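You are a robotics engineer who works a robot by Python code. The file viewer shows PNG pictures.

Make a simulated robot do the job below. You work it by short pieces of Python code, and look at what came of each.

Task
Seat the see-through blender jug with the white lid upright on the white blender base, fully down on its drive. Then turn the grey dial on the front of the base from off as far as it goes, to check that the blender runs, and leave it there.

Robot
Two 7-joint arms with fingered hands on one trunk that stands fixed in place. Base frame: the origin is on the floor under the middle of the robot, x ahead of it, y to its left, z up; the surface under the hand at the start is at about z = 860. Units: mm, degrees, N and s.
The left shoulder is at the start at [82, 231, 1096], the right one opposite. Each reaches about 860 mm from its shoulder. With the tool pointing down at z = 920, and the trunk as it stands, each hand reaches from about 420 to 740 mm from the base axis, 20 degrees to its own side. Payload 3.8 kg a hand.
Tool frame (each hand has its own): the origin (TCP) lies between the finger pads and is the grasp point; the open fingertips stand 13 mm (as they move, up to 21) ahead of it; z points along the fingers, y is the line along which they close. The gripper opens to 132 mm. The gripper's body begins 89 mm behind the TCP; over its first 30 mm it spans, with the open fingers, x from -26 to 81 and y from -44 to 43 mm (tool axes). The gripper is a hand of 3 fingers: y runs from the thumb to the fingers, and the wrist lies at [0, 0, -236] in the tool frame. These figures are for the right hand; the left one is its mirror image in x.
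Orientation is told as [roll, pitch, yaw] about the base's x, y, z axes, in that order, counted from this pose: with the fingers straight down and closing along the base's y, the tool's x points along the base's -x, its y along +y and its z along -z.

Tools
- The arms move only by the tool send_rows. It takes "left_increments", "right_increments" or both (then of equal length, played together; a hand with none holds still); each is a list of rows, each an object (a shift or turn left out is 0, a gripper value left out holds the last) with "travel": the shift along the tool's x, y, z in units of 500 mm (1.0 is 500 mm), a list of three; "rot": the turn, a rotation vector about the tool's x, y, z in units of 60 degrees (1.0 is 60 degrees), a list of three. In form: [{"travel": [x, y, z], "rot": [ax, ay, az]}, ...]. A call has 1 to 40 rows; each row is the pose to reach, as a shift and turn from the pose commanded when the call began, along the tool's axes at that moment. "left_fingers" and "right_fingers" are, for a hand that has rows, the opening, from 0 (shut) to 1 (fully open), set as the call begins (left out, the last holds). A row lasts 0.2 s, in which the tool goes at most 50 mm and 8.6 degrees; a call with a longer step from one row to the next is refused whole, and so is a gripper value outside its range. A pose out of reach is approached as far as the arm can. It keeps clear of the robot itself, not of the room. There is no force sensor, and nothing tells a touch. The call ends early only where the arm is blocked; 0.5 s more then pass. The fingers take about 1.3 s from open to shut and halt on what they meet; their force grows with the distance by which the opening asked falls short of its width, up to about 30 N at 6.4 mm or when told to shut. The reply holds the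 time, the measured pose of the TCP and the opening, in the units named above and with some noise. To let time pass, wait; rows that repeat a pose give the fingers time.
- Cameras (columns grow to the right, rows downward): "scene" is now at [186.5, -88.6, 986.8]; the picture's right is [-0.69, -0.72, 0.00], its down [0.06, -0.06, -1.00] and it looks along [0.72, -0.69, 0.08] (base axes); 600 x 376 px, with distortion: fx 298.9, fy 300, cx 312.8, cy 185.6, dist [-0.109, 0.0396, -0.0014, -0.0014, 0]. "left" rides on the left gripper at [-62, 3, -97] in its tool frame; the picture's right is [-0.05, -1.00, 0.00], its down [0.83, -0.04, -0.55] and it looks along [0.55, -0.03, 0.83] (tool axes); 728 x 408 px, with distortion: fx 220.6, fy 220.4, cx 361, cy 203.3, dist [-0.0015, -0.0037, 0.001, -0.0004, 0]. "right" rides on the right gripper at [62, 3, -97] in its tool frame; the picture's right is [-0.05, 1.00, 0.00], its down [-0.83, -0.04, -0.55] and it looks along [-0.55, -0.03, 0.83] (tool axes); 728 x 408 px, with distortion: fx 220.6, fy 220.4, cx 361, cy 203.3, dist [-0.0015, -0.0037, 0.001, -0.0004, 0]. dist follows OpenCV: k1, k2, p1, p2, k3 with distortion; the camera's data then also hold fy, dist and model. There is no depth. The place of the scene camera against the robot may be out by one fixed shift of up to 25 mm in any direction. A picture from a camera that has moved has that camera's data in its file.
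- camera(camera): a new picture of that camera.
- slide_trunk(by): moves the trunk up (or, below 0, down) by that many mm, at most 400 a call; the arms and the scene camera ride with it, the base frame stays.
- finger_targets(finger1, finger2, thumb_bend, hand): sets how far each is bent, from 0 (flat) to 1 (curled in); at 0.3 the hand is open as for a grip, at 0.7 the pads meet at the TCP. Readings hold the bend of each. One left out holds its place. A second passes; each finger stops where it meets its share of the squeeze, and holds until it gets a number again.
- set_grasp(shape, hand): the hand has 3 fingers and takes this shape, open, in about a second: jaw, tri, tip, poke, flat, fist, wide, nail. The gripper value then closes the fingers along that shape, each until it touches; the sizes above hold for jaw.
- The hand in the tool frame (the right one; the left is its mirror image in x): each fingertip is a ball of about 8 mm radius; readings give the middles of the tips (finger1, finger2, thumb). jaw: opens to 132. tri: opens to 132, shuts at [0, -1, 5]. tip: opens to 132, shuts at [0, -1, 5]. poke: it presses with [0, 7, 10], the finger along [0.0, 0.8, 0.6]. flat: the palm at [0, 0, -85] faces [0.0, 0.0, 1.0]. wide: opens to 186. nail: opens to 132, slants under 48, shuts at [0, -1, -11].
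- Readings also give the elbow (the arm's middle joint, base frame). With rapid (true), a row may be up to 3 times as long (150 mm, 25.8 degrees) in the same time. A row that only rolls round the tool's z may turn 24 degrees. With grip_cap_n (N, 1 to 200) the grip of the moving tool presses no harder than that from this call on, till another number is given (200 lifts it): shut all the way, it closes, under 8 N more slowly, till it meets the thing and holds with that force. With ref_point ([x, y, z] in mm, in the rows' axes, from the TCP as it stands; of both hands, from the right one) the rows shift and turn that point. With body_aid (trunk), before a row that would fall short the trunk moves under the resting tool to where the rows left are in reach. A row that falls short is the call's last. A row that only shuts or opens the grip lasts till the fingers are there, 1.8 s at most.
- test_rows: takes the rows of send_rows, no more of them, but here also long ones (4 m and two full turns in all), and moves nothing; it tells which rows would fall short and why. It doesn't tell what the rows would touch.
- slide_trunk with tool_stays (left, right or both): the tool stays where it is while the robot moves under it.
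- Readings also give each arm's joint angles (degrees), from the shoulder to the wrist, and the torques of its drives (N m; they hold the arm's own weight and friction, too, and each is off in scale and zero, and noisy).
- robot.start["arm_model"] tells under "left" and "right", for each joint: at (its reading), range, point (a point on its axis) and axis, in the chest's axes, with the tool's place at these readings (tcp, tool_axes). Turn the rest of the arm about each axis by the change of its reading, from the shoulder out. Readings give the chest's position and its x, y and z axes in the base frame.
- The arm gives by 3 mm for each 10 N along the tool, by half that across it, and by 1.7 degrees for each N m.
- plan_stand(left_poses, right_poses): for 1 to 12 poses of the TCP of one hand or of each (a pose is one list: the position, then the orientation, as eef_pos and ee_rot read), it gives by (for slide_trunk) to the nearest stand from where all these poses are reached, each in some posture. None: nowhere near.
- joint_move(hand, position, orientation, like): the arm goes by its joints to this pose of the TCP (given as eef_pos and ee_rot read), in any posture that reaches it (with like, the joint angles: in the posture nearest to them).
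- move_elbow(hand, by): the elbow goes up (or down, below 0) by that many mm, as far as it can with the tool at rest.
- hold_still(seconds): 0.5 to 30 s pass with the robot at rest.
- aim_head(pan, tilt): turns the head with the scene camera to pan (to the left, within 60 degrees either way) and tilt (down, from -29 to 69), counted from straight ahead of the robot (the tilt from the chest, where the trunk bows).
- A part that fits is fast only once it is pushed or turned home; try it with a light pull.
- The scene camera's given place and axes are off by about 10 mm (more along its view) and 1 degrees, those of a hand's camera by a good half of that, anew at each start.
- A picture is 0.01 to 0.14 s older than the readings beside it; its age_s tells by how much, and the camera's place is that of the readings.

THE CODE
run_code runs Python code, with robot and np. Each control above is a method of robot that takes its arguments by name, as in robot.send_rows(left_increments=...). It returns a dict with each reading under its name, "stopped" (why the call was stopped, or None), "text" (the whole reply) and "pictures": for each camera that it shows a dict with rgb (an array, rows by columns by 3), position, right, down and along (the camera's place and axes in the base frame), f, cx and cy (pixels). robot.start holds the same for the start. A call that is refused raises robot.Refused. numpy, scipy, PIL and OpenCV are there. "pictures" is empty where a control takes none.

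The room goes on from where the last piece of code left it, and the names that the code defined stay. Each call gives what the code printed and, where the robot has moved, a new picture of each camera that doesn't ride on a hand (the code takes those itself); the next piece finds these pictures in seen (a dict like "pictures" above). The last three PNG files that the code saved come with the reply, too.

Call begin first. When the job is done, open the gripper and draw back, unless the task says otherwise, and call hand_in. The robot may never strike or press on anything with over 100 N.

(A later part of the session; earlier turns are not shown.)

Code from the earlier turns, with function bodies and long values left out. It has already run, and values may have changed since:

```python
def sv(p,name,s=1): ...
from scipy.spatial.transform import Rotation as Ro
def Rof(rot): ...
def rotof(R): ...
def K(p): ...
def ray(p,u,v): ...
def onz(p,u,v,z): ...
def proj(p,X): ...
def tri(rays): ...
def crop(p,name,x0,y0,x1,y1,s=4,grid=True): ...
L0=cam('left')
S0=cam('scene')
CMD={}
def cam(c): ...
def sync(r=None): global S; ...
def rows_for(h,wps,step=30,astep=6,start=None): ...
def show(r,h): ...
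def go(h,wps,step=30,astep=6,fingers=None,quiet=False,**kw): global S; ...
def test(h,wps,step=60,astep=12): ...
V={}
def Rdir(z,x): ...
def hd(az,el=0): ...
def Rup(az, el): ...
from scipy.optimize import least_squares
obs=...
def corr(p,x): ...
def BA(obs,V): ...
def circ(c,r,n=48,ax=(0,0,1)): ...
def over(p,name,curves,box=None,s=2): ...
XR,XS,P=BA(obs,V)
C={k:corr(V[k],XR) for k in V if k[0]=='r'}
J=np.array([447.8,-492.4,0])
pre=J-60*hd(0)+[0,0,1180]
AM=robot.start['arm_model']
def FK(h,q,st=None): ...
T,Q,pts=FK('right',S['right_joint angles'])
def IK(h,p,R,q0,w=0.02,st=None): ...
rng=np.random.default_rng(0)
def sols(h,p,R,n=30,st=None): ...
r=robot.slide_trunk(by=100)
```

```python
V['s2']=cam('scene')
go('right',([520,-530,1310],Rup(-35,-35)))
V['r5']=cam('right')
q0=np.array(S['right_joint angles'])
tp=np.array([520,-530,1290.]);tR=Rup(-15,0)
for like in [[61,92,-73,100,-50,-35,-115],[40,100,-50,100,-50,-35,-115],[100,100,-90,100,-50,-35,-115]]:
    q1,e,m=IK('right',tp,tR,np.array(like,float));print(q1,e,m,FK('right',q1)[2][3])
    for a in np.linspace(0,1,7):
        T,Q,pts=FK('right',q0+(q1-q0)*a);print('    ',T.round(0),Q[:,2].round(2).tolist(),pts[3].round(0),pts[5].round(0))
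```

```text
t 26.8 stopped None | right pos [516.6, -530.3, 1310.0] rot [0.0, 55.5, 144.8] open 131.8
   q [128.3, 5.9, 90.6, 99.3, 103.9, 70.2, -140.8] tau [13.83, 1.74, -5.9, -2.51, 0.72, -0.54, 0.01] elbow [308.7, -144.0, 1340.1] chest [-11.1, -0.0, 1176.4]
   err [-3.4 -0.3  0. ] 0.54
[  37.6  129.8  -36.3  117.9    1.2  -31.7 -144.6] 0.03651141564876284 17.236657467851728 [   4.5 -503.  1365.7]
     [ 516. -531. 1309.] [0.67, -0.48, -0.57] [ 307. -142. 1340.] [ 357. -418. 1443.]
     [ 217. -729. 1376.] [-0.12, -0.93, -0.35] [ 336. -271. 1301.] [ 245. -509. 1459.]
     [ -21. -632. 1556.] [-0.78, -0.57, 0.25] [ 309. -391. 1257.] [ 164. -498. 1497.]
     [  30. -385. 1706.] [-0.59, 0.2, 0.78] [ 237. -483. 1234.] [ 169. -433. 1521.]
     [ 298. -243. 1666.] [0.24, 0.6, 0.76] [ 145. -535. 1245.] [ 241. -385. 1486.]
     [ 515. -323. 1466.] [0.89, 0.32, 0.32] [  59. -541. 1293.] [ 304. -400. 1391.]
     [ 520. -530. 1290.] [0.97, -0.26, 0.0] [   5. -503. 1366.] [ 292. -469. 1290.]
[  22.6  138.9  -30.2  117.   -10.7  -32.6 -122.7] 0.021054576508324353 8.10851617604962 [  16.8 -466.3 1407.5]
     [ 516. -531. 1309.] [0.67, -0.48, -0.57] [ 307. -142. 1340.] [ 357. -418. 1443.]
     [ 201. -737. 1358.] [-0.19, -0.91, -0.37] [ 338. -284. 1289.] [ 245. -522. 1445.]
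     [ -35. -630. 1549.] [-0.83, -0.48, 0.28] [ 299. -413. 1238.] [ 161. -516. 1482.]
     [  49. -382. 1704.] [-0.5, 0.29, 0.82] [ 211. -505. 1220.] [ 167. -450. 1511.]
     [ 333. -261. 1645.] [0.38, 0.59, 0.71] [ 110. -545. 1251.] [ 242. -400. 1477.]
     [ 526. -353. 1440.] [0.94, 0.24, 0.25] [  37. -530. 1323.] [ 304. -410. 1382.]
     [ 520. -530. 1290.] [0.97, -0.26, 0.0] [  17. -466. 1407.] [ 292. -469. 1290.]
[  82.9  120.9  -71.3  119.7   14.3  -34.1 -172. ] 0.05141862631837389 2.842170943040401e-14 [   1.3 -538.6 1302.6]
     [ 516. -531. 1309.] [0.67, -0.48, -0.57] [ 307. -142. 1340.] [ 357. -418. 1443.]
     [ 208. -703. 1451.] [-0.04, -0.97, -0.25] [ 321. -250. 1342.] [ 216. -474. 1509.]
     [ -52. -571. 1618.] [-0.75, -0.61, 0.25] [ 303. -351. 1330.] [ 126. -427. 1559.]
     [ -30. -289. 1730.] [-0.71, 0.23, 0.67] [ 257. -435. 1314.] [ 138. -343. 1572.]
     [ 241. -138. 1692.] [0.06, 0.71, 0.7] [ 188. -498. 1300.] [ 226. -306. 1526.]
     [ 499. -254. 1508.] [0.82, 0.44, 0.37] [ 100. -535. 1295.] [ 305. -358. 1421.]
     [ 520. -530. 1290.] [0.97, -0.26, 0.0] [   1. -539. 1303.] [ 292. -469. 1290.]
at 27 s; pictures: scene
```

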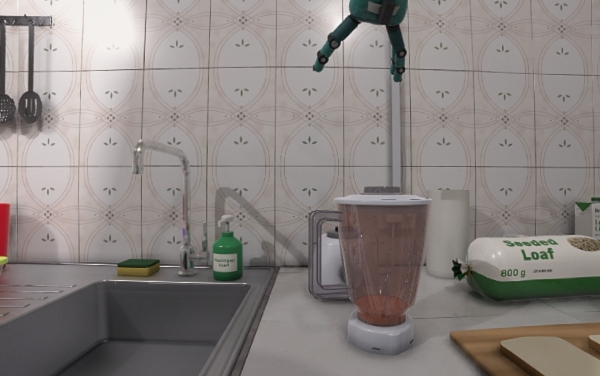

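```python
def wrist(q,h='right'):
    T,Q,pts=FK(h,q);return T-236*Q[:,2],pts[3],T,Q
def plan_posture(qa,qb,n=8,h='right',lift=0):
    rg=np.array(AM[h]['range']);Wa,_,Ta,_=wrist(qa);Wb,_,Tb,_=wrist(qb);out=[qa]
    for a in np.linspace(0,1,n+1)[1:-1]:
        ql=qa+(qb-qa)*a;Tt=Ta+(Tb-Ta)*a+[0,0,lift*np.sin(np.pi*a)];Wt=Wa+(Wb-Wa)*a
        def f(q):
            W,E,T,Q=wrist(q);return np.r_[(T-Tt)*0.25,(W-Wt)*0.15,(q-ql)*np.array([.5,.3,.8,.3,1,.3,1])]
        out.append(least_squares(f,ql,bounds=(rg[:,0]+8,rg[:,1]-8)).x)
    out.append(qb);return out
qa=np.array(S['right_joint angles'])
tp=np.array([580,-560,1270.]);tR=Rup(-20,-10)
qb,e,m=IK('right',tp,tR,np.array([61,100,-73,90,-43,-25,-122.]));print(qb,e,m)
path=plan_posture(qa,qb,8,lift=40)
for i in range(len(path)-1):
    for a in [0,.5]:
        q=path[i]+(path[i+1]-path[i])*a;W,E,T,Q=wrist(q);print(q.round(0),'T',T.round(0),'W',W.round(0),'E',E.round(0))
```

```text
[  -4.2  147.   -13.5   99.     2.4  -20.9 -119.9] 0.03336188198023059 2.842170943040401e-14
[ 128.    6.   91.   99.  104.   70. -141.] T [ 516. -531. 1309.] W [ 357. -418. 1442.] E [ 307. -142. 1340.]
[ 124.    5.   86.   96.   99.   70. -139.] T [ 514. -540. 1311.] W [ 375. -408. 1449.] E [ 318. -144. 1320.]
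[ 120.    5.   80.   92.   95.   70. -138.] T [ 512. -545. 1314.] W [ 395. -394. 1452.] E [ 326. -147. 1299.]
[ 114.    4.   75.   90.   90.   67. -137.] T [ 508. -558. 1319.] W [ 418. -378. 1442.] E [ 335. -148. 1269.]
[ 109.    3.   70.   88.   86.   64. -136.] T [ 509. -562. 1327.] W [ 443. -359. 1426.] E [ 341. -150. 1238.]
[  99.    2.   63.   88.   79.   54. -134.] T [ 501. -581. 1340.] W [ 466. -351. 1381.] E [ 347. -160. 1184.]
[  89.    1.   57.   88.   73.   45. -133.] T [ 512. -575. 1354.] W [ 487. -342. 1330.] E [ 343. -171. 1131.]
[  63.   32.   43.   94.   62.   -1. -132.] T [ 459. -590. 1512.] W [ 395. -500. 1304.] E [ 294. -372. 1053.]
[  37.   63.   29.  100.   52.  -47. -130.] T [ 565. -535. 1357.] W [ 333. -525. 1315.] E [ 156. -518. 1074.]
[  31.   73.   24.  101.   46.  -44. -129.] T [ 566. -541. 1351.] W [ 334. -514. 1322.] E [ 124. -541. 1110.]
[  26.   82.   18.  102.   41.  -41. -128.] T [ 569. -543. 1340.] W [ 337. -502. 1321.] E [  97. -556. 1151.]
[  20.   93.   13.  102.   35.  -36. -126.] T [ 572. -547. 1334.] W [ 342. -497. 1319.] E [  73. -560. 1203.]
[  15.  104.    7.  101.   29.  -31. -125.] T [ 577. -547. 1321.] W [ 347. -492. 1314.] E [  59. -552. 1257.]
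[  10.  115.    2.  100.   23.  -27. -124.] T [ 580. -549. 1310.] W [ 352. -491. 1313.] E [  55. -533. 1310.]
[   6.  126.   -4.  100.   16.  -23. -123.] T [ 582. -551. 1296.] W [ 354. -491. 1312.] E [  59. -504. 1359.]
[   1.  137.   -9.   99.    9.  -22. -121.] T [ 581. -557. 1282.] W [ 358. -487. 1311.] E [  72. -468. 1398.]
at 27 s; pictures: none, as the robot has not moved
```

```python
tp=np.array([540,-530,1250.]);tR=Rup(-15,0)
def IKe(h,p,R,q0,ez):
    rg=np.array(AM[h]['range'])
    def f(q):
        T,Q,pts=FK(h,q);return np.r_[T-p,200*Ro.from_matrix(Q.T@R).as_rotvec(),0.05*(pts[3][2]-ez)]
    s=least_squares(f,np.array(q0,float),bounds=(rg[:,0],rg[:,1]));return s.x,np.linalg.norm(s.fun[:6])
qb,e=IKe('right',tp,tR,[30,45,40,110,50,-50,90],1020);print(qb,e)
qm=np.array([89,8,57,92,70,10,-30.])
path=plan_posture(qa,qb,8,lift=60)
for i in range(len(path)-1):
    for a in [0,.5]:
        q=path[i]+(path[i+1]-path[i])*a;W,E,T,Q=wrist(q);print(q.round(0),'T',T.round(0),'W',W.round(0),'E',E.round(0))
```

```text
[ 25.9  55.8  28.7 116.1  29.1 -60.  113.6] 7.061958822477463e-13
[ 128.    6.   91.   99.  104.   70. -141.] T [ 516. -531. 1309.] W [ 357. -418. 1442.] E [ 307. -142. 1340.]
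[ 126.    4.   88.   98.  101.   68. -125.] T [ 513. -537. 1312.] W [ 369. -405. 1444.] E [ 313. -137. 1326.]
[ 123.    3.   85.   97.   98.   65. -109.] T [ 511. -541. 1318.] W [ 381. -391. 1445.] E [ 317. -132. 1311.]
[119.   0.  81.  97.  94.  60. -93.] T [ 507. -551. 1323.] W [ 396. -374. 1434.] E [ 323. -125. 1285.]
[115.  -2.  78.  96.  90.  55. -77.] T [ 506. -554. 1332.] W [ 412. -356. 1421.] E [ 327. -119. 1260.]
[107.  -4.  74.  97.  85.  44. -61.] T [ 499. -567. 1340.] W [ 431. -345. 1384.] E [ 333. -118. 1215.]
[ 99.  -7.  70.  98.  80.  34. -45.] T [ 503. -563. 1353.] W [ 447. -334. 1343.] E [ 333. -117. 1171.]
[ 84.  -2.  65. 101.  72.   9. -30.] T [ 486. -582. 1389.] W [ 439. -383. 1271.] E [ 333. -165. 1096.]
[ 69.   2.  60. 104.  64. -16. -14.] T [ 519. -544. 1382.] W [ 416. -424. 1207.] E [ 310. -213. 1023.]
[ 59.  15.  55. 106.  59. -32.   2.] T [ 521. -533. 1393.] W [ 373. -481. 1217.] E [ 287. -299.  996.]
[ 49.  29.  49. 107.  53. -49.  18.] T [ 537. -521. 1355.] W [ 333. -513. 1237.] E [ 245. -379.  985.]
[ 45.  34.  46. 109.  49. -53.  34.] T [ 540. -520. 1340.] W [ 322. -512. 1249.] E [ 224. -410.  986.]
[ 41.  40.  42. 110.  45. -56.  50.] T [ 541. -521. 1321.] W [ 314. -507. 1259.] E [ 201. -438.  991.]
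[ 37.  44.  39. 112.  41. -58.  66.] T [ 542. -523. 1304.] W [ 311. -499. 1262.] E [ 182. -458.  995.]
[ 33.  48.  35. 113.  37. -59.  82.] T [ 542. -525. 1286.] W [ 310. -489. 1262.] E [ 162. -476. 1002.]
[ 30.  52.  32. 115.  33. -60.  98.] T [ 541. -528. 1268.] W [ 311. -479. 1257.] E [ 143. -492. 1010.]
at 27 s; pictures: none, as the robot has not moved
```

```python
def jm(h,q):
    T,Q,_=FK(h,q)
    r=robot.joint_move(hand=h,position=[float(v) for v in T],orientation=[float(v) for v in rotof(Q)],like=[float(v) for v in q]);sync(r);show(r,h);return r
for i in [2,3,4,5,6,8]:
    r=jm('right',path[i])
    if r['stopped'] or np.abs(np.array(r['right_joint angles'])-path[i]).max()>25: print('differs',path[i]);break
```

```text
t 28.7 stopped None | right pos [504.3, -553.6, 1331.0] rot [-46.6, 56.5, 63.6] open 131.8
   q [119.4, -2.9, 84.6, 96.7, 86.2, 49.6, -76.9] tau [15.21, 3.95, -5.93, -1.17, 0.38, -0.75, 0.04] elbow [319.4, -110.4, 1282.9] chest [-11.3, -0.2, 1176.6]
Traceback (most recent call last):
  File "code18", line 6, in <module>
    r=jm('right',path[i])
  File "code18", line 4, in jm
    r=robot.joint_move(hand=h,position=[float(v) for v in T],orientation=[float(v) for v in rotof(Q)],like=[float(v) for v in q]);sync(r);show(r,h);return r
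Refused: it found no way there; nothing moved
at 29 s; pictures: scene
```

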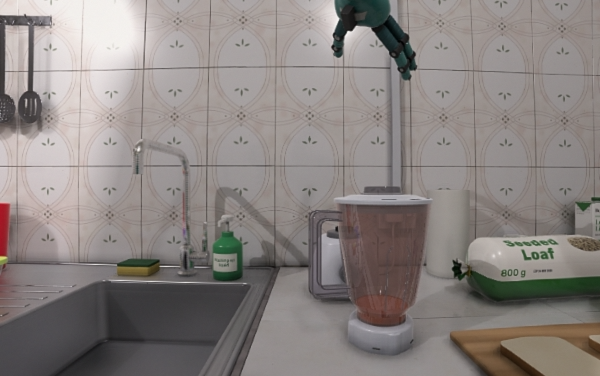

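```python
qa=np.array(S['right_joint angles'])
cands=[np.array(v,float) for v in [[95,8,70,90,78,25,-40],[69,10,58,100,64,-16,-14],[49,29,49,107,53,-49,18]]]
for q in cands:
    W,E,T,Q=wrist(q);print(q.round(0),'T',T.round(0),'W',W.round(0),'E',E.round(0))
for q in cands+[qb]:
    try:
        r=jm('right',q)
        if r['stopped'] or np.abs(np.array(r['right_joint angles'])-q).max()>25: print('differs',q);break
    except robot.Refused as e: print('refused',q,e)
```

```text
[ 95.   8.  70.  90.  78.  25. -40.] T [ 472. -659. 1391.] W [ 446. -430. 1341.] E [ 353. -202. 1170.]
[ 69.  10.  58. 100.  64. -16. -14.] T [ 514. -564. 1419.] W [ 415. -454. 1235.] E [ 317. -254. 1035.]
[ 49.  29.  49. 107.  53. -49.  18.] T [ 539. -523. 1357.] W [ 334. -514. 1239.] E [ 245. -381.  986.]
refused [ 95.   8.  70.  90.  78.  25. -40.] it found no way there; nothing moved
refused [ 69.  10.  58. 100.  64. -16. -14.] it found no way there; nothing moved
refused [ 49.  29.  49. 107.  53. -49.  18.] it found no way there; nothing moved
t 32.6 stopped None | right pos [539.7, -530.6, 1249.7] rot [-113.6, 89.8, 51.6] open 131.9
   q [109.1, 5.9, 103.3, 118.2, -8.0, -87.3, 2.1] tau [13.92, 3.43, -6.78, -0.95, 0.99, 0.12, 0.05] elbow [346.7, -172.9, 1235.8] chest [-11.5, 0.2, 1179.7]
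differs [ 25.9  55.8  28.7 116.1  29.1 -60.  113.6]
at 33 s; pictures: scene
```

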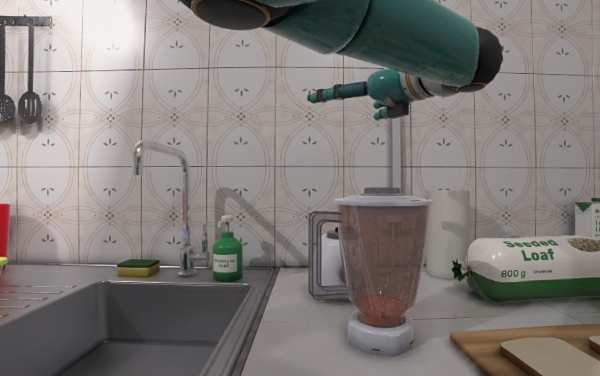

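```python
r=robot.move_elbow(hand='right',by=-250);sync(r);show(r,'right');print(r['text'][-200:])
V['r6']=cam('right');sv(V['r6'],'a.png',2)
CMD['right']=(tp,tR)
test('right',[(J-50*hd(0)+[0,0,1160],Rup(0,0)),(J-50*hd(0)+[0,0,995],Rup(0,0)),(J+12*hd(0)+[0,0,995],Rup(0,0)),(J+12*hd(0)+[0,0,1160],Rup(0,0)),(np.array([634,-635,1160])+12*hd(-15),Rup(-15,0)),(np.array([634,-635,1110])+12*hd(-15),Rup(-15,0))])
```

```text
t 34.7 stopped None | right pos [539.7, -530.8, 1249.7] rot [-69.5, 89.7, 95.6] open 131.9
   q [52.9, 21.7, 50.3, 117.5, 19.9, -80.1, 68.9] tau [12.86, 8.07, -0.91, 3.35, 0.56, 0.81, -0.01] elbow [265.5, -341.8, 985.4] chest [-10.9, 1.2, 1178.6]
85.4]
trunk travel left (down, up): [-475.0, 7.0]
chest position: [-10.9, 1.2, 1178.6]
chest axes: [[0.9878, 0.0, -0.1557], [0.0, 1.0, -0.0002], [0.1557, 0.0002, 0.9878]]
head pan, tilt: [-45.9, -0.1]
every row is in reach
right fingertips at the last pose, as now bent (base frame): [[631.0, -711.0, 1123.0], [631.0, -711.0, 1099.0], [669.0, -567.0, 1111.0]]
at 35 s; pictures: scene, a.png
```

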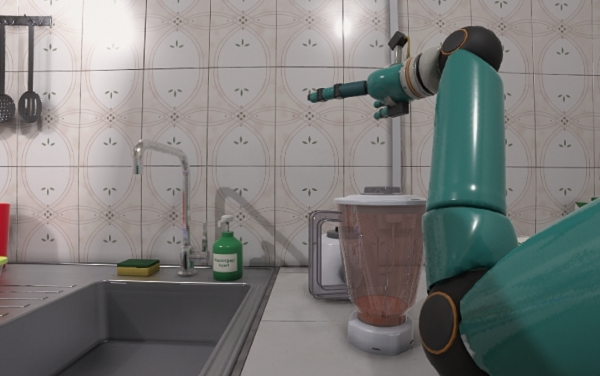

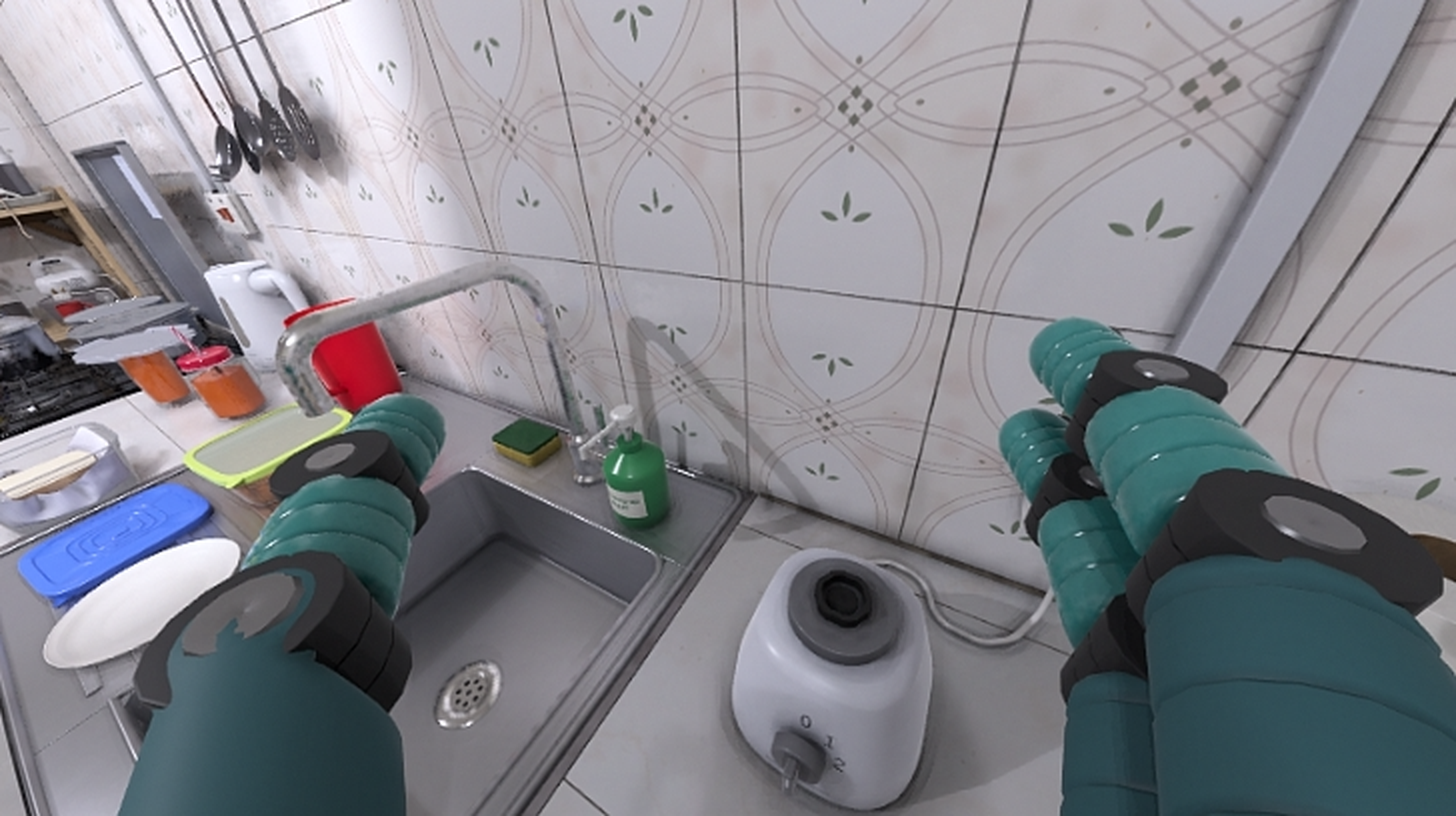

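```python
r=jm('right',qb)
```

```text
t 37.4 stopped None | right pos [541.3, -529.0, 1253.2] rot [173.0, 89.7, -22.2] open 131.9
   q [10.0, 79.9, 21.6, 115.2, 24.6, -46.7, 145.7] tau [6.84, 12.23, 6.65, 0.12, -0.41, 0.49, -0.02] elbow [56.9, -560.9, 1128.8] chest [-10.6, 0.9, 1178.8]
at 37 s; pictures: scene
```

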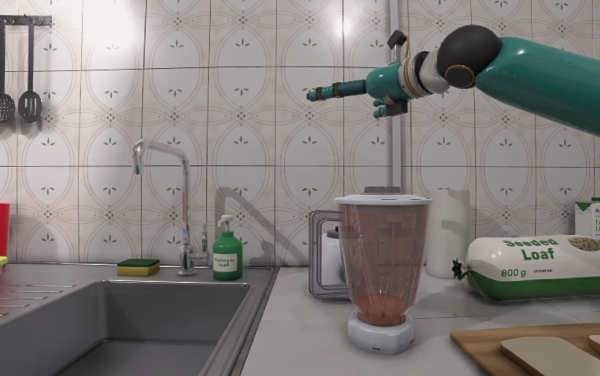

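```python
r=robot.move_elbow(hand='right',by=-70);sync(r);show(r,'right')
r=robot.set_grasp(shape='wide',hand='right');sync(r)
go('right',[(J-40*hd(0)+[0,0,1210],Rup(-3,0)),(J-60*hd(0)+[0,0,1150],Rup(0,0))])
V['r7']=cam('right');sv(V['r7'],'a.png',2)
```

```text
t 40.1 stopped None | right pos [540.7, -529.9, 1252.6] rot [161.5, 89.9, -33.6] open 131.9
   q [74.1, 8.6, 69.1, 118.3, 8.9, -87.0, 42.1] tau [13.29, 5.66, -4.91, 2.45, 0.76, 0.61, 0.07] elbow [324.8, -242.4, 1059.7] chest [-11.2, 0.8, 1178.7]
t 43.0 stopped None | right pos [386.2, -494.1, 1150.3] rot [-69.8, 89.9, 110.3] open 186.1
   q [43.6, 11.7, 81.7, 136.9, 55.3, -105.5, 55.5] tau [7.55, 6.16, -2.21, 2.34, 0.73, 0.77, -0.05] elbow [213.8, -308.1, 923.2] chest [-11.5, -0.2, 1178.7]
   err [-1.6 -1.7  0.3] 0.14
at 43 s; pictures: scene, a.png
```

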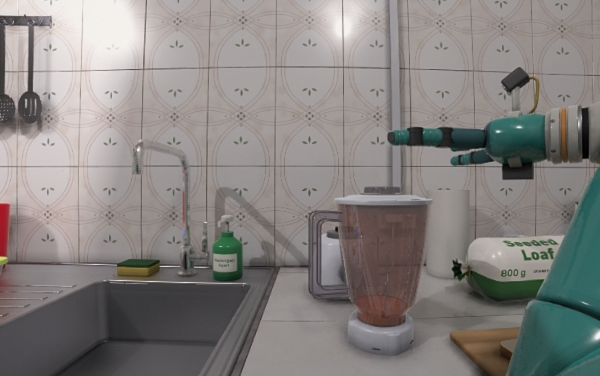

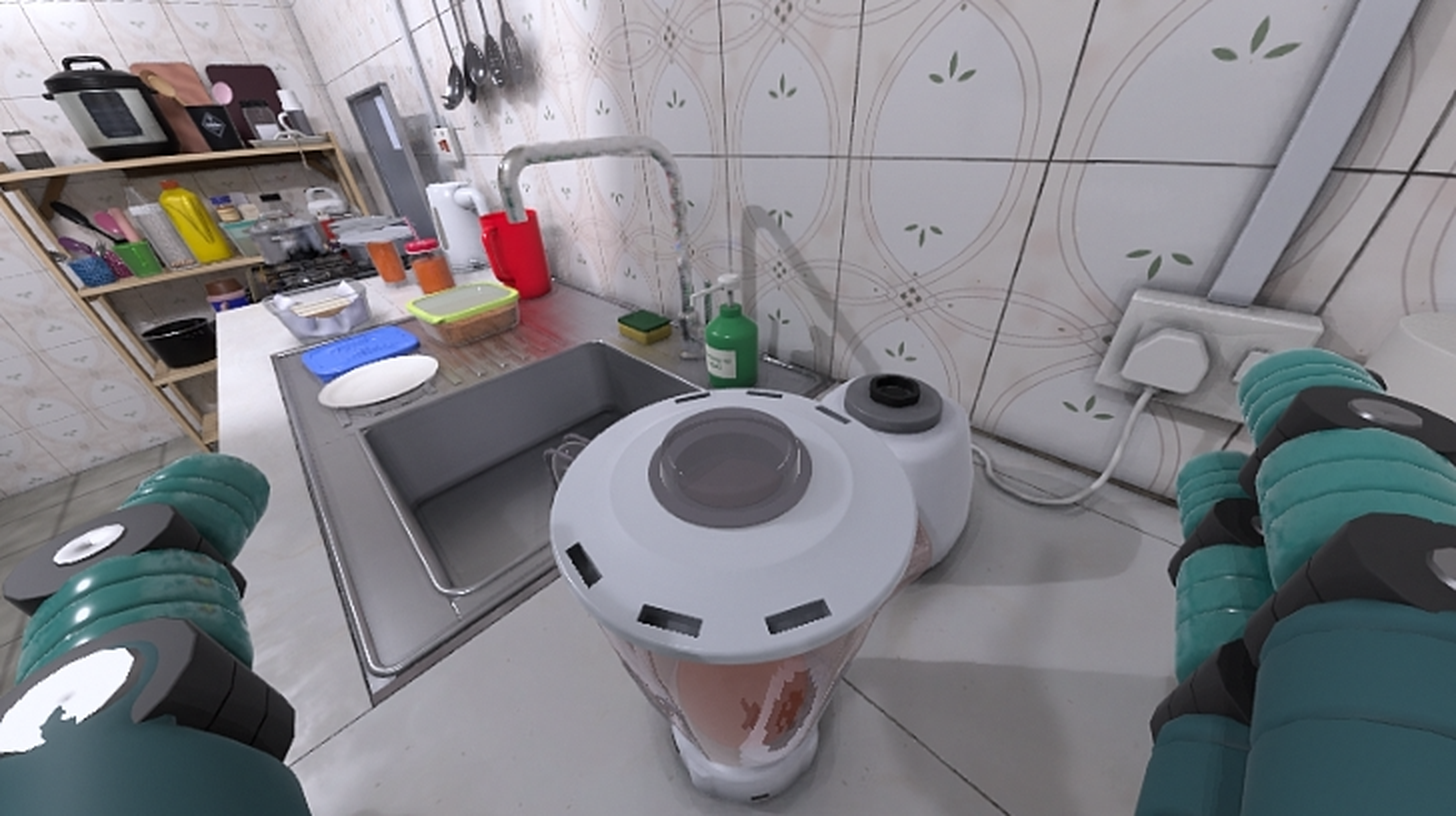

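```python
ph=J-45*hd(0)+[0,0,1205]
go('right',(ph,Rup(0,0)))
q,e=IKe('right',ph,Rup(0,0),[-2,45,50,134,55,-52,97],1000);print(q,e,wrist(q)[1])
r=jm('right',q)
```

```text
t 43.9 stopped None | right pos [402.4, -491.3, 1206.2] rot [-35.6, 89.6, 144.2] open 186.1
   q [39.8, 22.7, 69.7, 135.4, 54.2, -99.7, 70.1] tau [8.44, 7.38, -1.05, 2.76, 0.52, 0.93, -0.03] elbow [200.2, -367.5, 937.2] chest [-11.7, 0.8, 1178.3]
   err [-0.4  1.1  1.2] 0.45
[-10.   51.2  53.7 133.6  62.3 -45.9 101.7] 2.4929883244115315e-13 [ -50.5 -508.1 1000. ]
code23:5: UserWarning: Gimbal lock detected. Setting third angle to zero since it is not possible to uniquely determine all angles.
  r=jm('right',q)
t 48.0 stopped None | right pos [402.8, -492.0, 1205.8] rot [-99.3, 89.9, 80.7] open 186.1
   q [-40.0, 67.8, 58.0, 132.7, 41.4, -20.7, 136.7] tau [-0.09, 7.63, 6.54, -0.07, -0.13, 0.6, 0.0] elbow [-118.5, -540.0, 1132.0] chest [-10.1, 0.5, 1176.9]
at 48 s; pictures: scene
```

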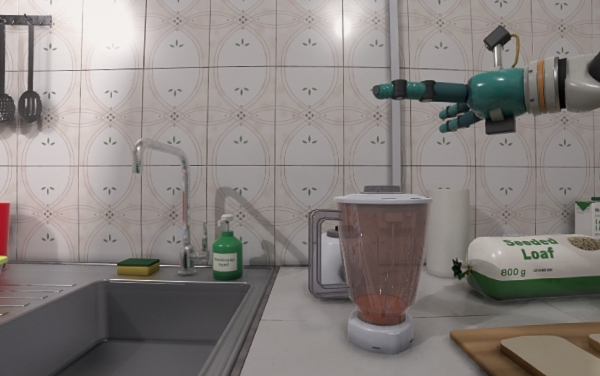

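```python
import warnings;warnings.filterwarnings('ignore')
go('right',(J-65*hd(0)+[0,0,1130],Rup(0,0)))
V['r8']=cam('right')
go('right',(J-65*hd(0)+[0,0,1060],Rup(0,0)))
V['r9']=cam('right');sv(V['r9'],'a.png',2)
```

```text
t 49.1 stopped None | right pos [383.2, -493.6, 1128.3] rot [-156.3, 89.9, 23.6] open 186.1
   q [-37.6, 56.9, 45.6, 134.2, 33.9, -14.6, 130.6] tau [-1.41, 7.22, 6.04, 1.8, 0.0, 0.62, -0.02] elbow [-147.2, -512.6, 1078.6] chest [-10.4, 0.5, 1176.9]
   err [ 0.4 -1.2 -1.7] 0.14
t 50.8 stopped None | right pos [382.2, -492.6, 1059.4] rot [-97.9, 89.9, 81.9] open 186.1
   q [-34.1, 50.1, 34.0, 130.3, 28.6, -8.2, 124.2] tau [-1.96, 8.02, 6.15, 3.23, 0.06, 0.77, 0.04] elbow [-153.0, -490.6, 1035.5] chest [-10.3, 0.5, 1176.9]
   err [-0.6 -0.2 -0.6] 0.22
at 51 s; pictures: scene, a.png
```

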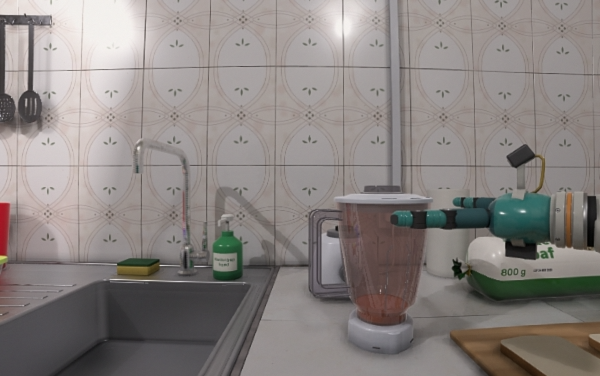

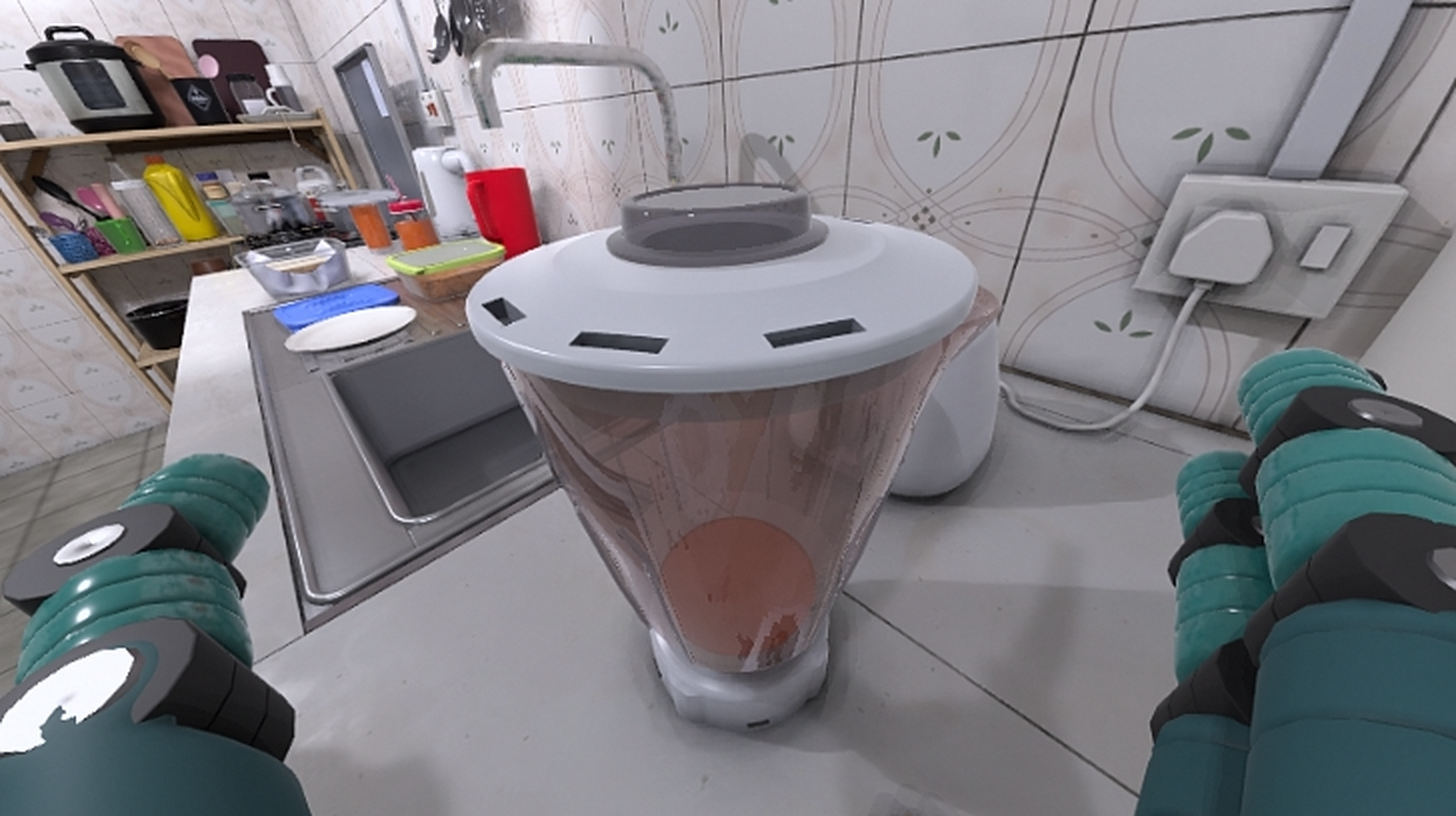

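```python
go('right',(J-65*hd(0)+[0,0,995],Rup(0,0)))
V['r10']=cam('right');sv(V['r10'],'a.png',2)
V['s3']=cam('scene')
crop(V['r7'],'b.png',260,175,500,410,4)
crop(V['r6'],'c.png',355,260,480,408,6)
```

```text
t 51.8 stopped None | right pos [381.4, -494.0, 994.9] rot [-160.0, 89.8, 20.0] open 186.1
   q [-31.4, 45.1, 24.9, 124.0, 24.9, -0.9, 118.7] tau [-1.83, 8.23, 5.86, 4.28, 0.22, 0.68, -0.03] elbow [-151.7, -470.5, 1007.8] chest [-10.3, 0.4, 1176.9]
   err [-1.4 -1.6 -0.1] 0.2
at 52 s; pictures: scene, a.png, b.png, c.png
```

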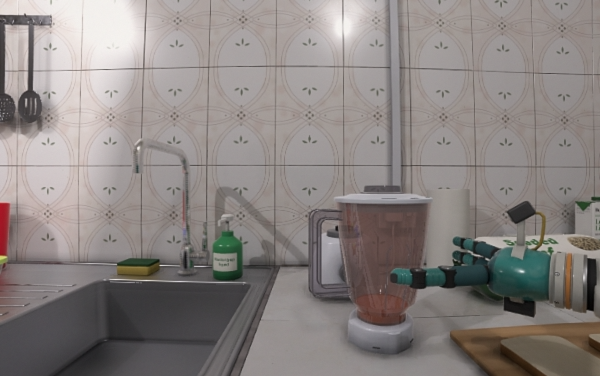

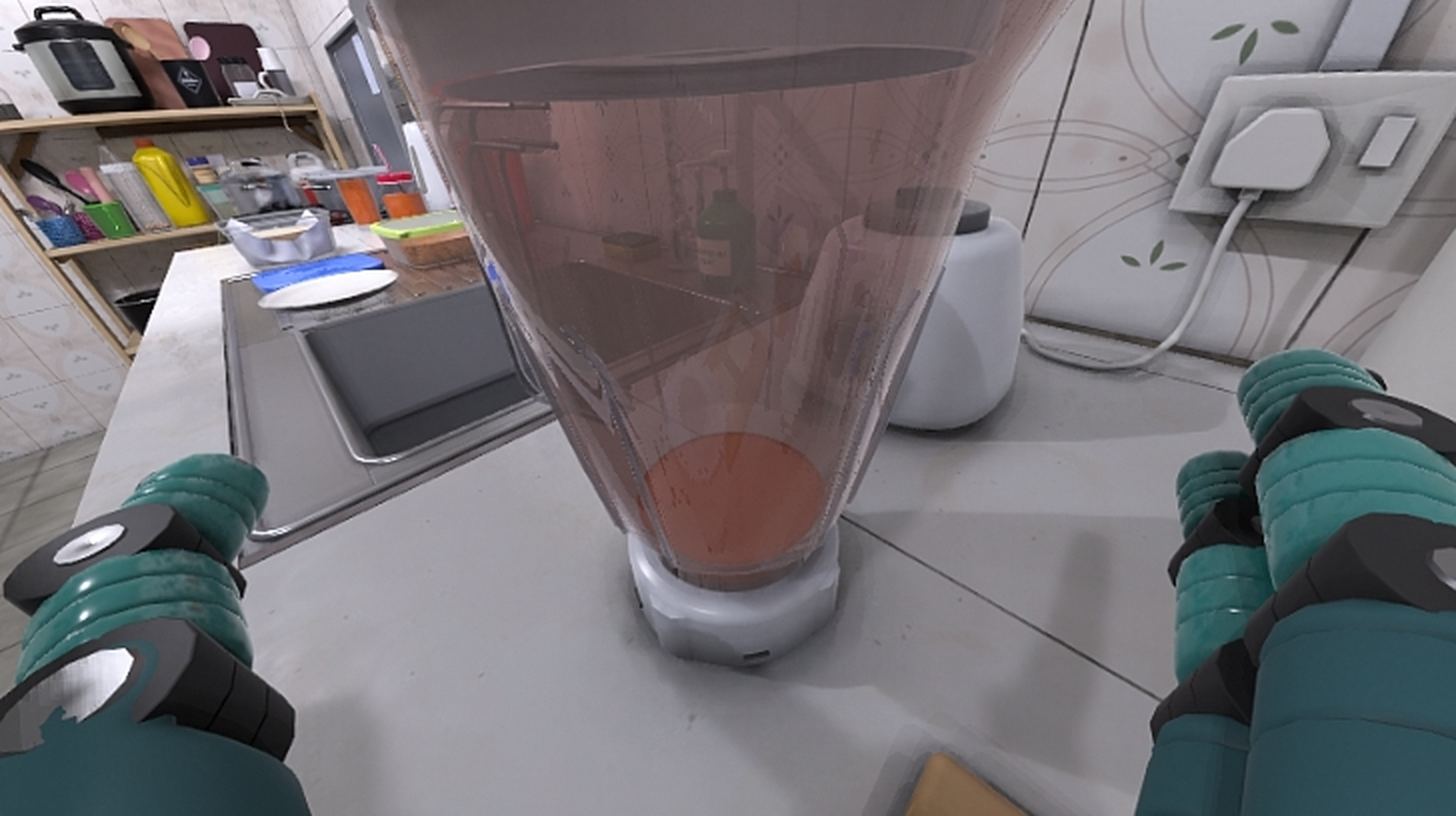

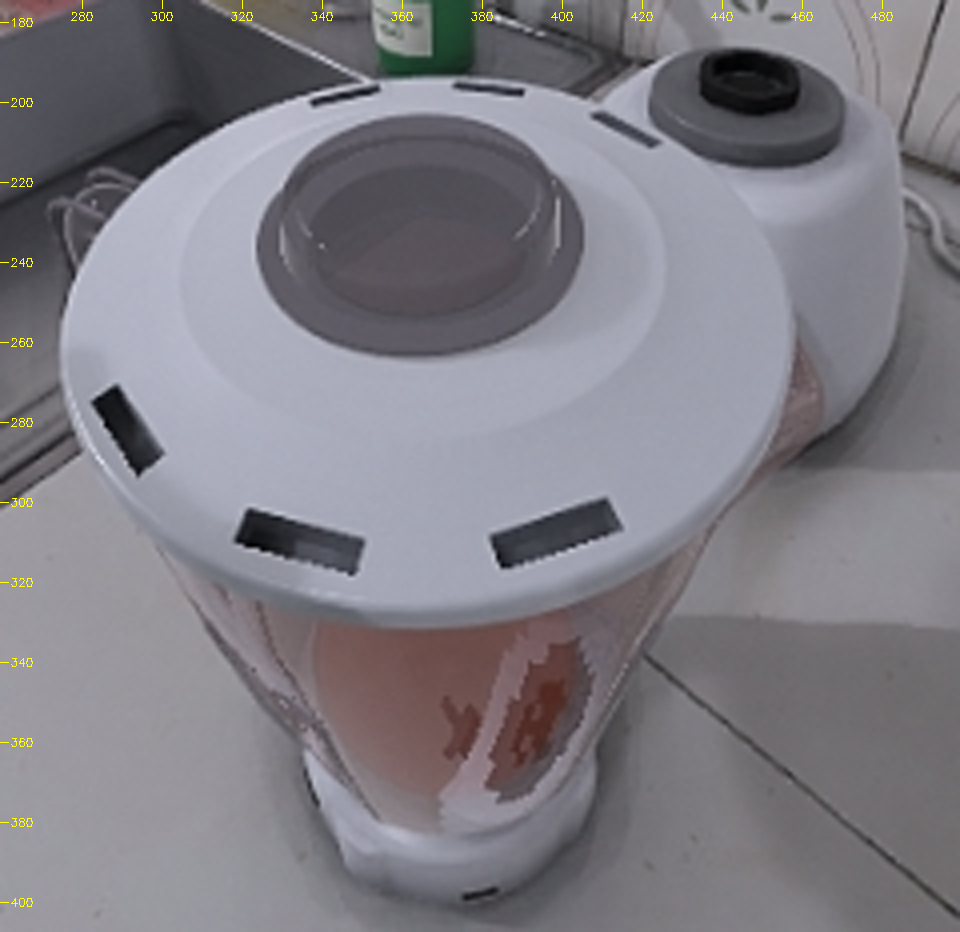

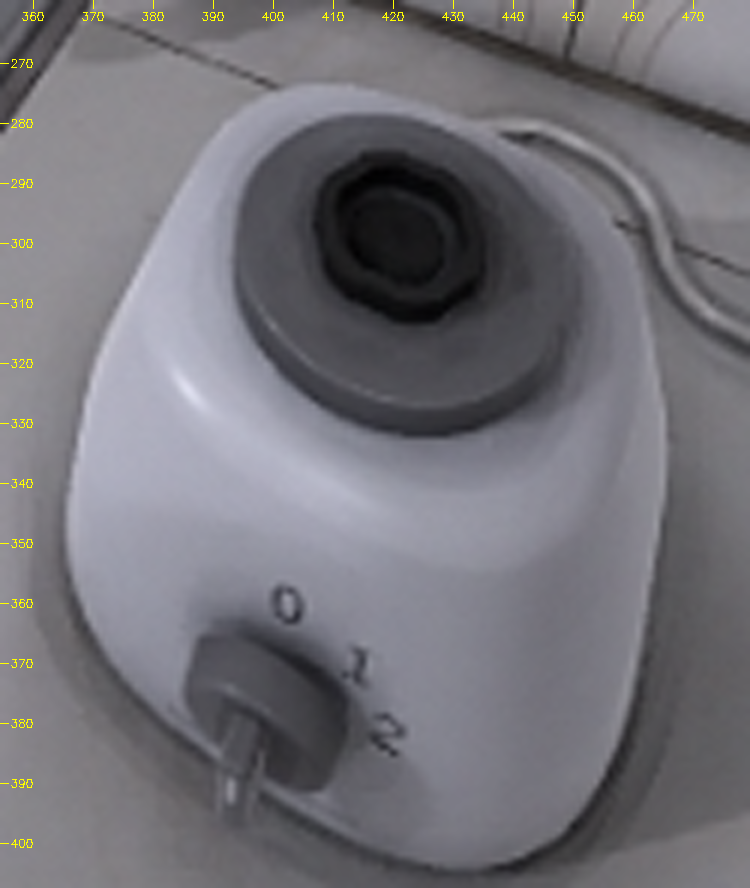

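```python
obs['A1']['r7']=(416,207);obs['A2']['r7']=(381.7,196.8);obs['A3']['r7']=(345.7,198.4)
obs['B1']['r7']=(398.6,307.8);obs['B2']['r7']=(334.5,309.8);obs['B3']['r7']=(291.3,282)
obs['B1']['r9']=(407,166.3);obs['B2']['r9']=(309.5,171);obs['B3']['r9']=(251.3,155.3)
obs['drive']['r7']=(446.8,193.5);obs['drive']['r6']=(421,297.5)
obs['zero']['r6']=(402.4,360.4)
obs['drain']['r6']=(234,346.7)
obs['mark']={'r7':(379.8,397.8),'r9':(379,361),'r10':(378.3,327.3)}
obs['T4'].update({'r7':(186.3,352.7),'r9':(152,317)})
obs['T1']['r6']=(283,388.7)
XR,XS,P=BA(obs,V)
lid=np.mean([P[k] for k in ['A1','A2','A3','B1','B2','B3']],0);print('lid',lid)
crop(V['s2'],'a.png',295,175,445,365,5)
crop(V['r10'],'b.png',290,200,450,350,6)
```

```text
cost 35.12897293590724 88 cam [-1.48, -6.36, 20.79, 0.43, 0.28, 0.08, -0.0, -0.0, -0.0, 0.0, 0.0, -0.0] sd [ 0.3  0.3  0.9  0.1  0.1  0.1 10.  10.  10.   1.   1.   1. ]
A1 [ 491.1 -545.6 1079.8] raw [ 483.4 -543.9 1091.9] sd [0.5 0.3 0.7] [0.6, 0.6, 0.3, 1.2, 0.3, 0.6]
A2 [ 513.4 -513.4 1079.7] raw [ 506.5 -510.7 1092.2] sd [0.5 0.3 0.7] [1.0, 0.8, 0.2, 1.3, 0.5, 0.4]
A3 [ 513.5 -474.1 1079.6] raw [ 512.1 -471.2 1082.4] sd [0.6 0.4 0.8] [0.7, 0.6, 0.1, 1.4, 0.5]
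B1 [ 385.6 -512.9 1079.2] raw [ 374.7 -514.  1081.6] sd [0.6 0.3 0.6] [1.1, 1.2, 0.4, 0.7, 1.2]
B2 [ 385.7 -474.1 1079.2] raw [ 375.1 -472.2 1081.4] sd [0.6 0.3 0.6] [1.3, 1.1, 0.1, 0.6, 0.7]
B3 [ 407.3 -441.7 1079.2] raw [ 398.5 -437.2 1081.1] sd [0.6 0.4 0.6] [0.9, 0.7, 0.1, 0.5, 0.9]
zero [ 587.8 -587.5  948.9] raw [ 576.9 -581.9  968.1] sd [0.7 0.6 1.8] [0.5, 0.6, 0.8, 0.2, 0.5]
drive [ 636.8 -636.5 1002.9] raw [ 630.7 -636.3 1011.4] sd [0.8 0.7 1.3] [0.1, 1.1, 0.7, 0.8, 0.9, 0.7, 0.3]
drain [ 825.1 -234.1  697.6] raw [ 776.2 -254.8  776.9] sd [4.8 3.2 7.5] [0.5, 0.8, 0.9, 0.4, 0.2]
T1 [ 635.7 -400.2  861.1] raw [ 623.4 -394.7  880.7] sd [1.2 1.  2.8] [0.8, 0.3, 1.2, 1.1]
T2 [ 850.4 -615.2  862.5] raw [ 830.7 -606.2  898.3] sd [4.5 1.3 5.7] [1.7, 0.7, 0.8]
T3 [ 402.4 -167.9  862. ] raw [ 397.5 -178.4  906.7] sd [1.1 2.9 4.4] [1.0, 0.2]
T4 [ 460.5 -220.   857.4] raw [ 454.3 -198.7  842. ] sd [1.1 1.7 2.1] [0.8, 0.9, 0.8, 0.1]
mark [ 402.  -501.8  864. ] raw [ 378.7 -502.8  871.3] sd [1.7 0.6 4.3] [0.3, 1.0, 0.8]
lid [ 449.4 -493.6 1079.5]
at 52 s; pictures: a.png, b.png
```

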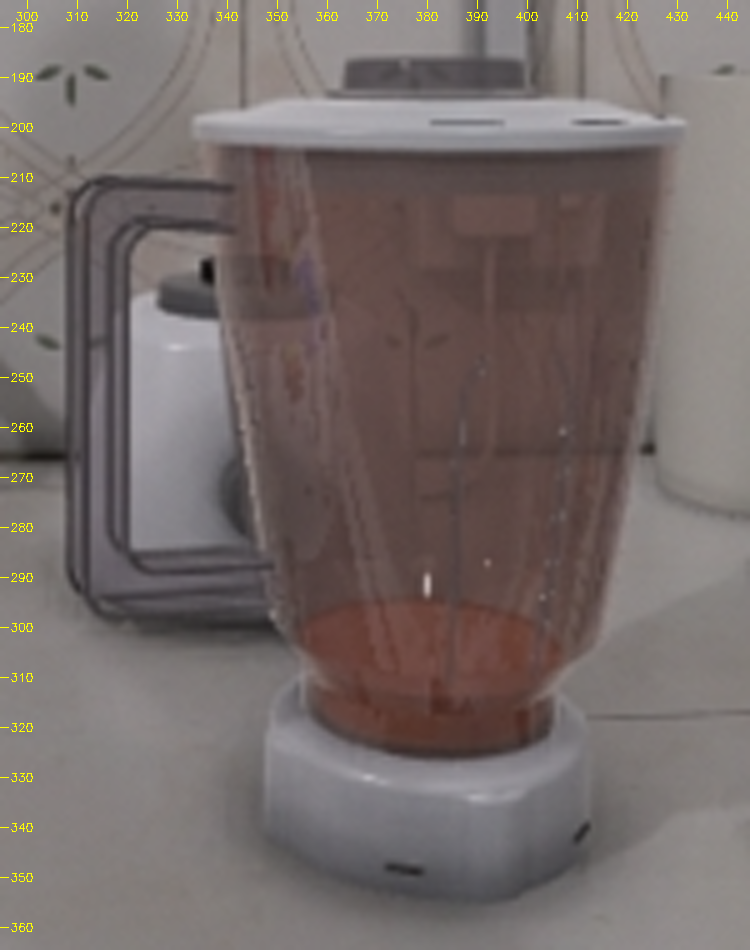

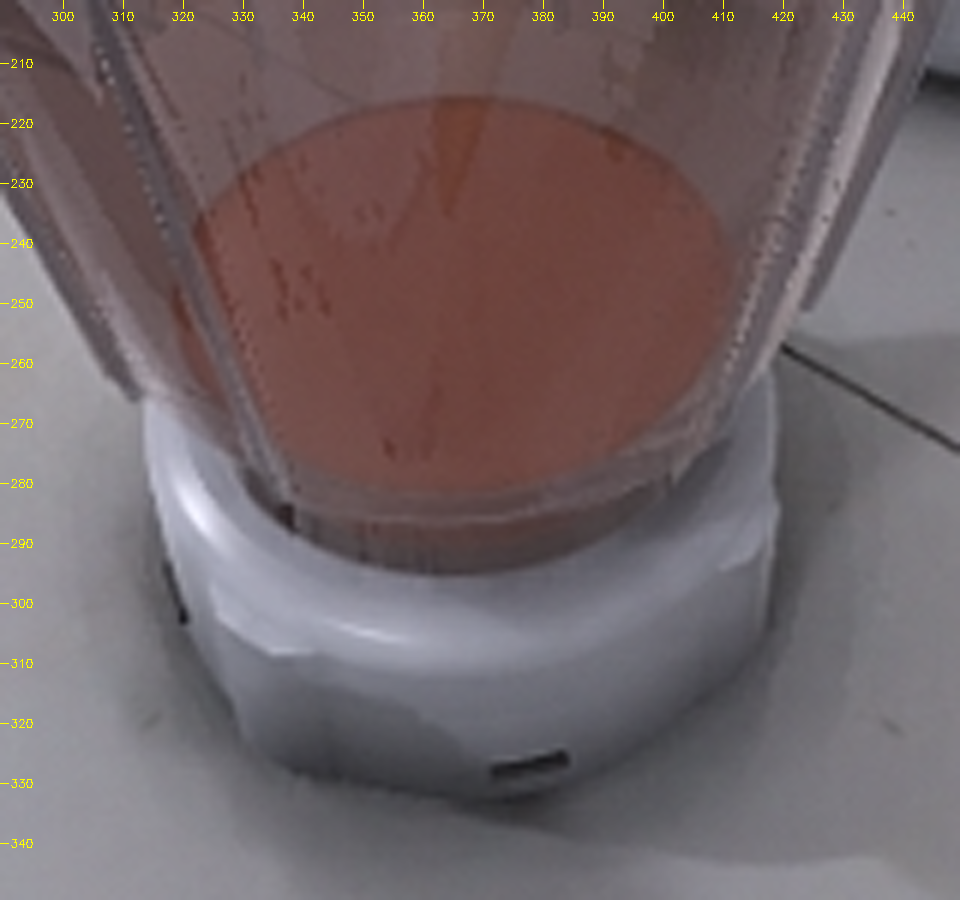

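```python
C={k:corr(V[k],XR) for k in V if k[0]=='r'}
def fitcirc(pts,x0):
    def f(x):
        o=[]
        for v,L in pts.items():
            for uv in L:
                X=onz(C[v],*uv,x[2]);o.append(np.hypot(X[0]-x[0],X[1]-x[1])-x[3])
        return o
    s=least_squares(f,x0);return s.x,np.round(s.fun,1)
print('disc top',fitcirc({'r4':[(330.3,179),(399.5,179),(365,145),(365,212),(340.5,155),(389.5,155),(340,203)],'r6':[(393.8,299),(416,278.5),(425,327.5),(404,319.5),(445,320)],'r7':[(422,200),(470.5,201),(448,212),(445,186.5)],'r3':[(330.5,54),(382.5,54),(357,80.5)],'r1':[(364,184),(364,220),(341.6,202),(386.8,202)]},[636,-636,993,38]))
print('liquid',fitcirc({'r10':[(366,215.5),(412,247),(364,281.5),(328,230),(400,226)],'r9':[(369,258),(408,290),(331,290)]},[449,-493,915,40]))
D=np.array([636.8,-636.5,0]);J=np.array([449.4,-493.6,0])
cv=[(proj(C['r6'],circ(D+[0,0,z],r,60)),col) for z,r,col in [(1003,20,(255,255,0)),(993,38,(255,0,0)),(983,38,(0,255,0))]]
over(C['r6'],'a.png',cv,(355,260,480,408),6)
cv=[(proj(C['r7'],circ(D+[0,0,z],r,60)),col) for z,r,col in [(1003,20,(255,255,0)),(993,38,(255,0,0)),(983,38,(0,255,0))]]
over(C['r7'],'b.png',cv,(400,170,500,240),9)
cv=[(proj(C['r10'],circ(J+[0,0,z],r,90)),col) for z,r,col in [(860,49,(255,255,0)),(890,49,(255,0,0)),(892,38,(0,255,0)),(925,54,(0,255,255)),(995,61,(255,0,255)),(1065,68,(255,0,255))]]
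over(C['r10'],'c.png',cv,None,2)
```

```text
disc top (array([ 637.2, -636.7,  994.1,   40.7]), array([-0.4, -0. ,  0.3, -1.6, -0. ,  0.2, -0.3, -0.1, -0.1, -0.8,  0.2,
       -0.1,  1.3, -0.6,  1.4,  2.4, -1. , -0.1,  0.7,  0.9, -1. , -0.3,
       -0.7]))
liquid (array([ 449.9, -494.6,  915. ,   40.6]), array([ 0.3,  0.2,  0.7,  0.6, -0.4,  0.3, -0.5, -1.2]))
at 52 s; pictures: a.png, b.png, c.png
```

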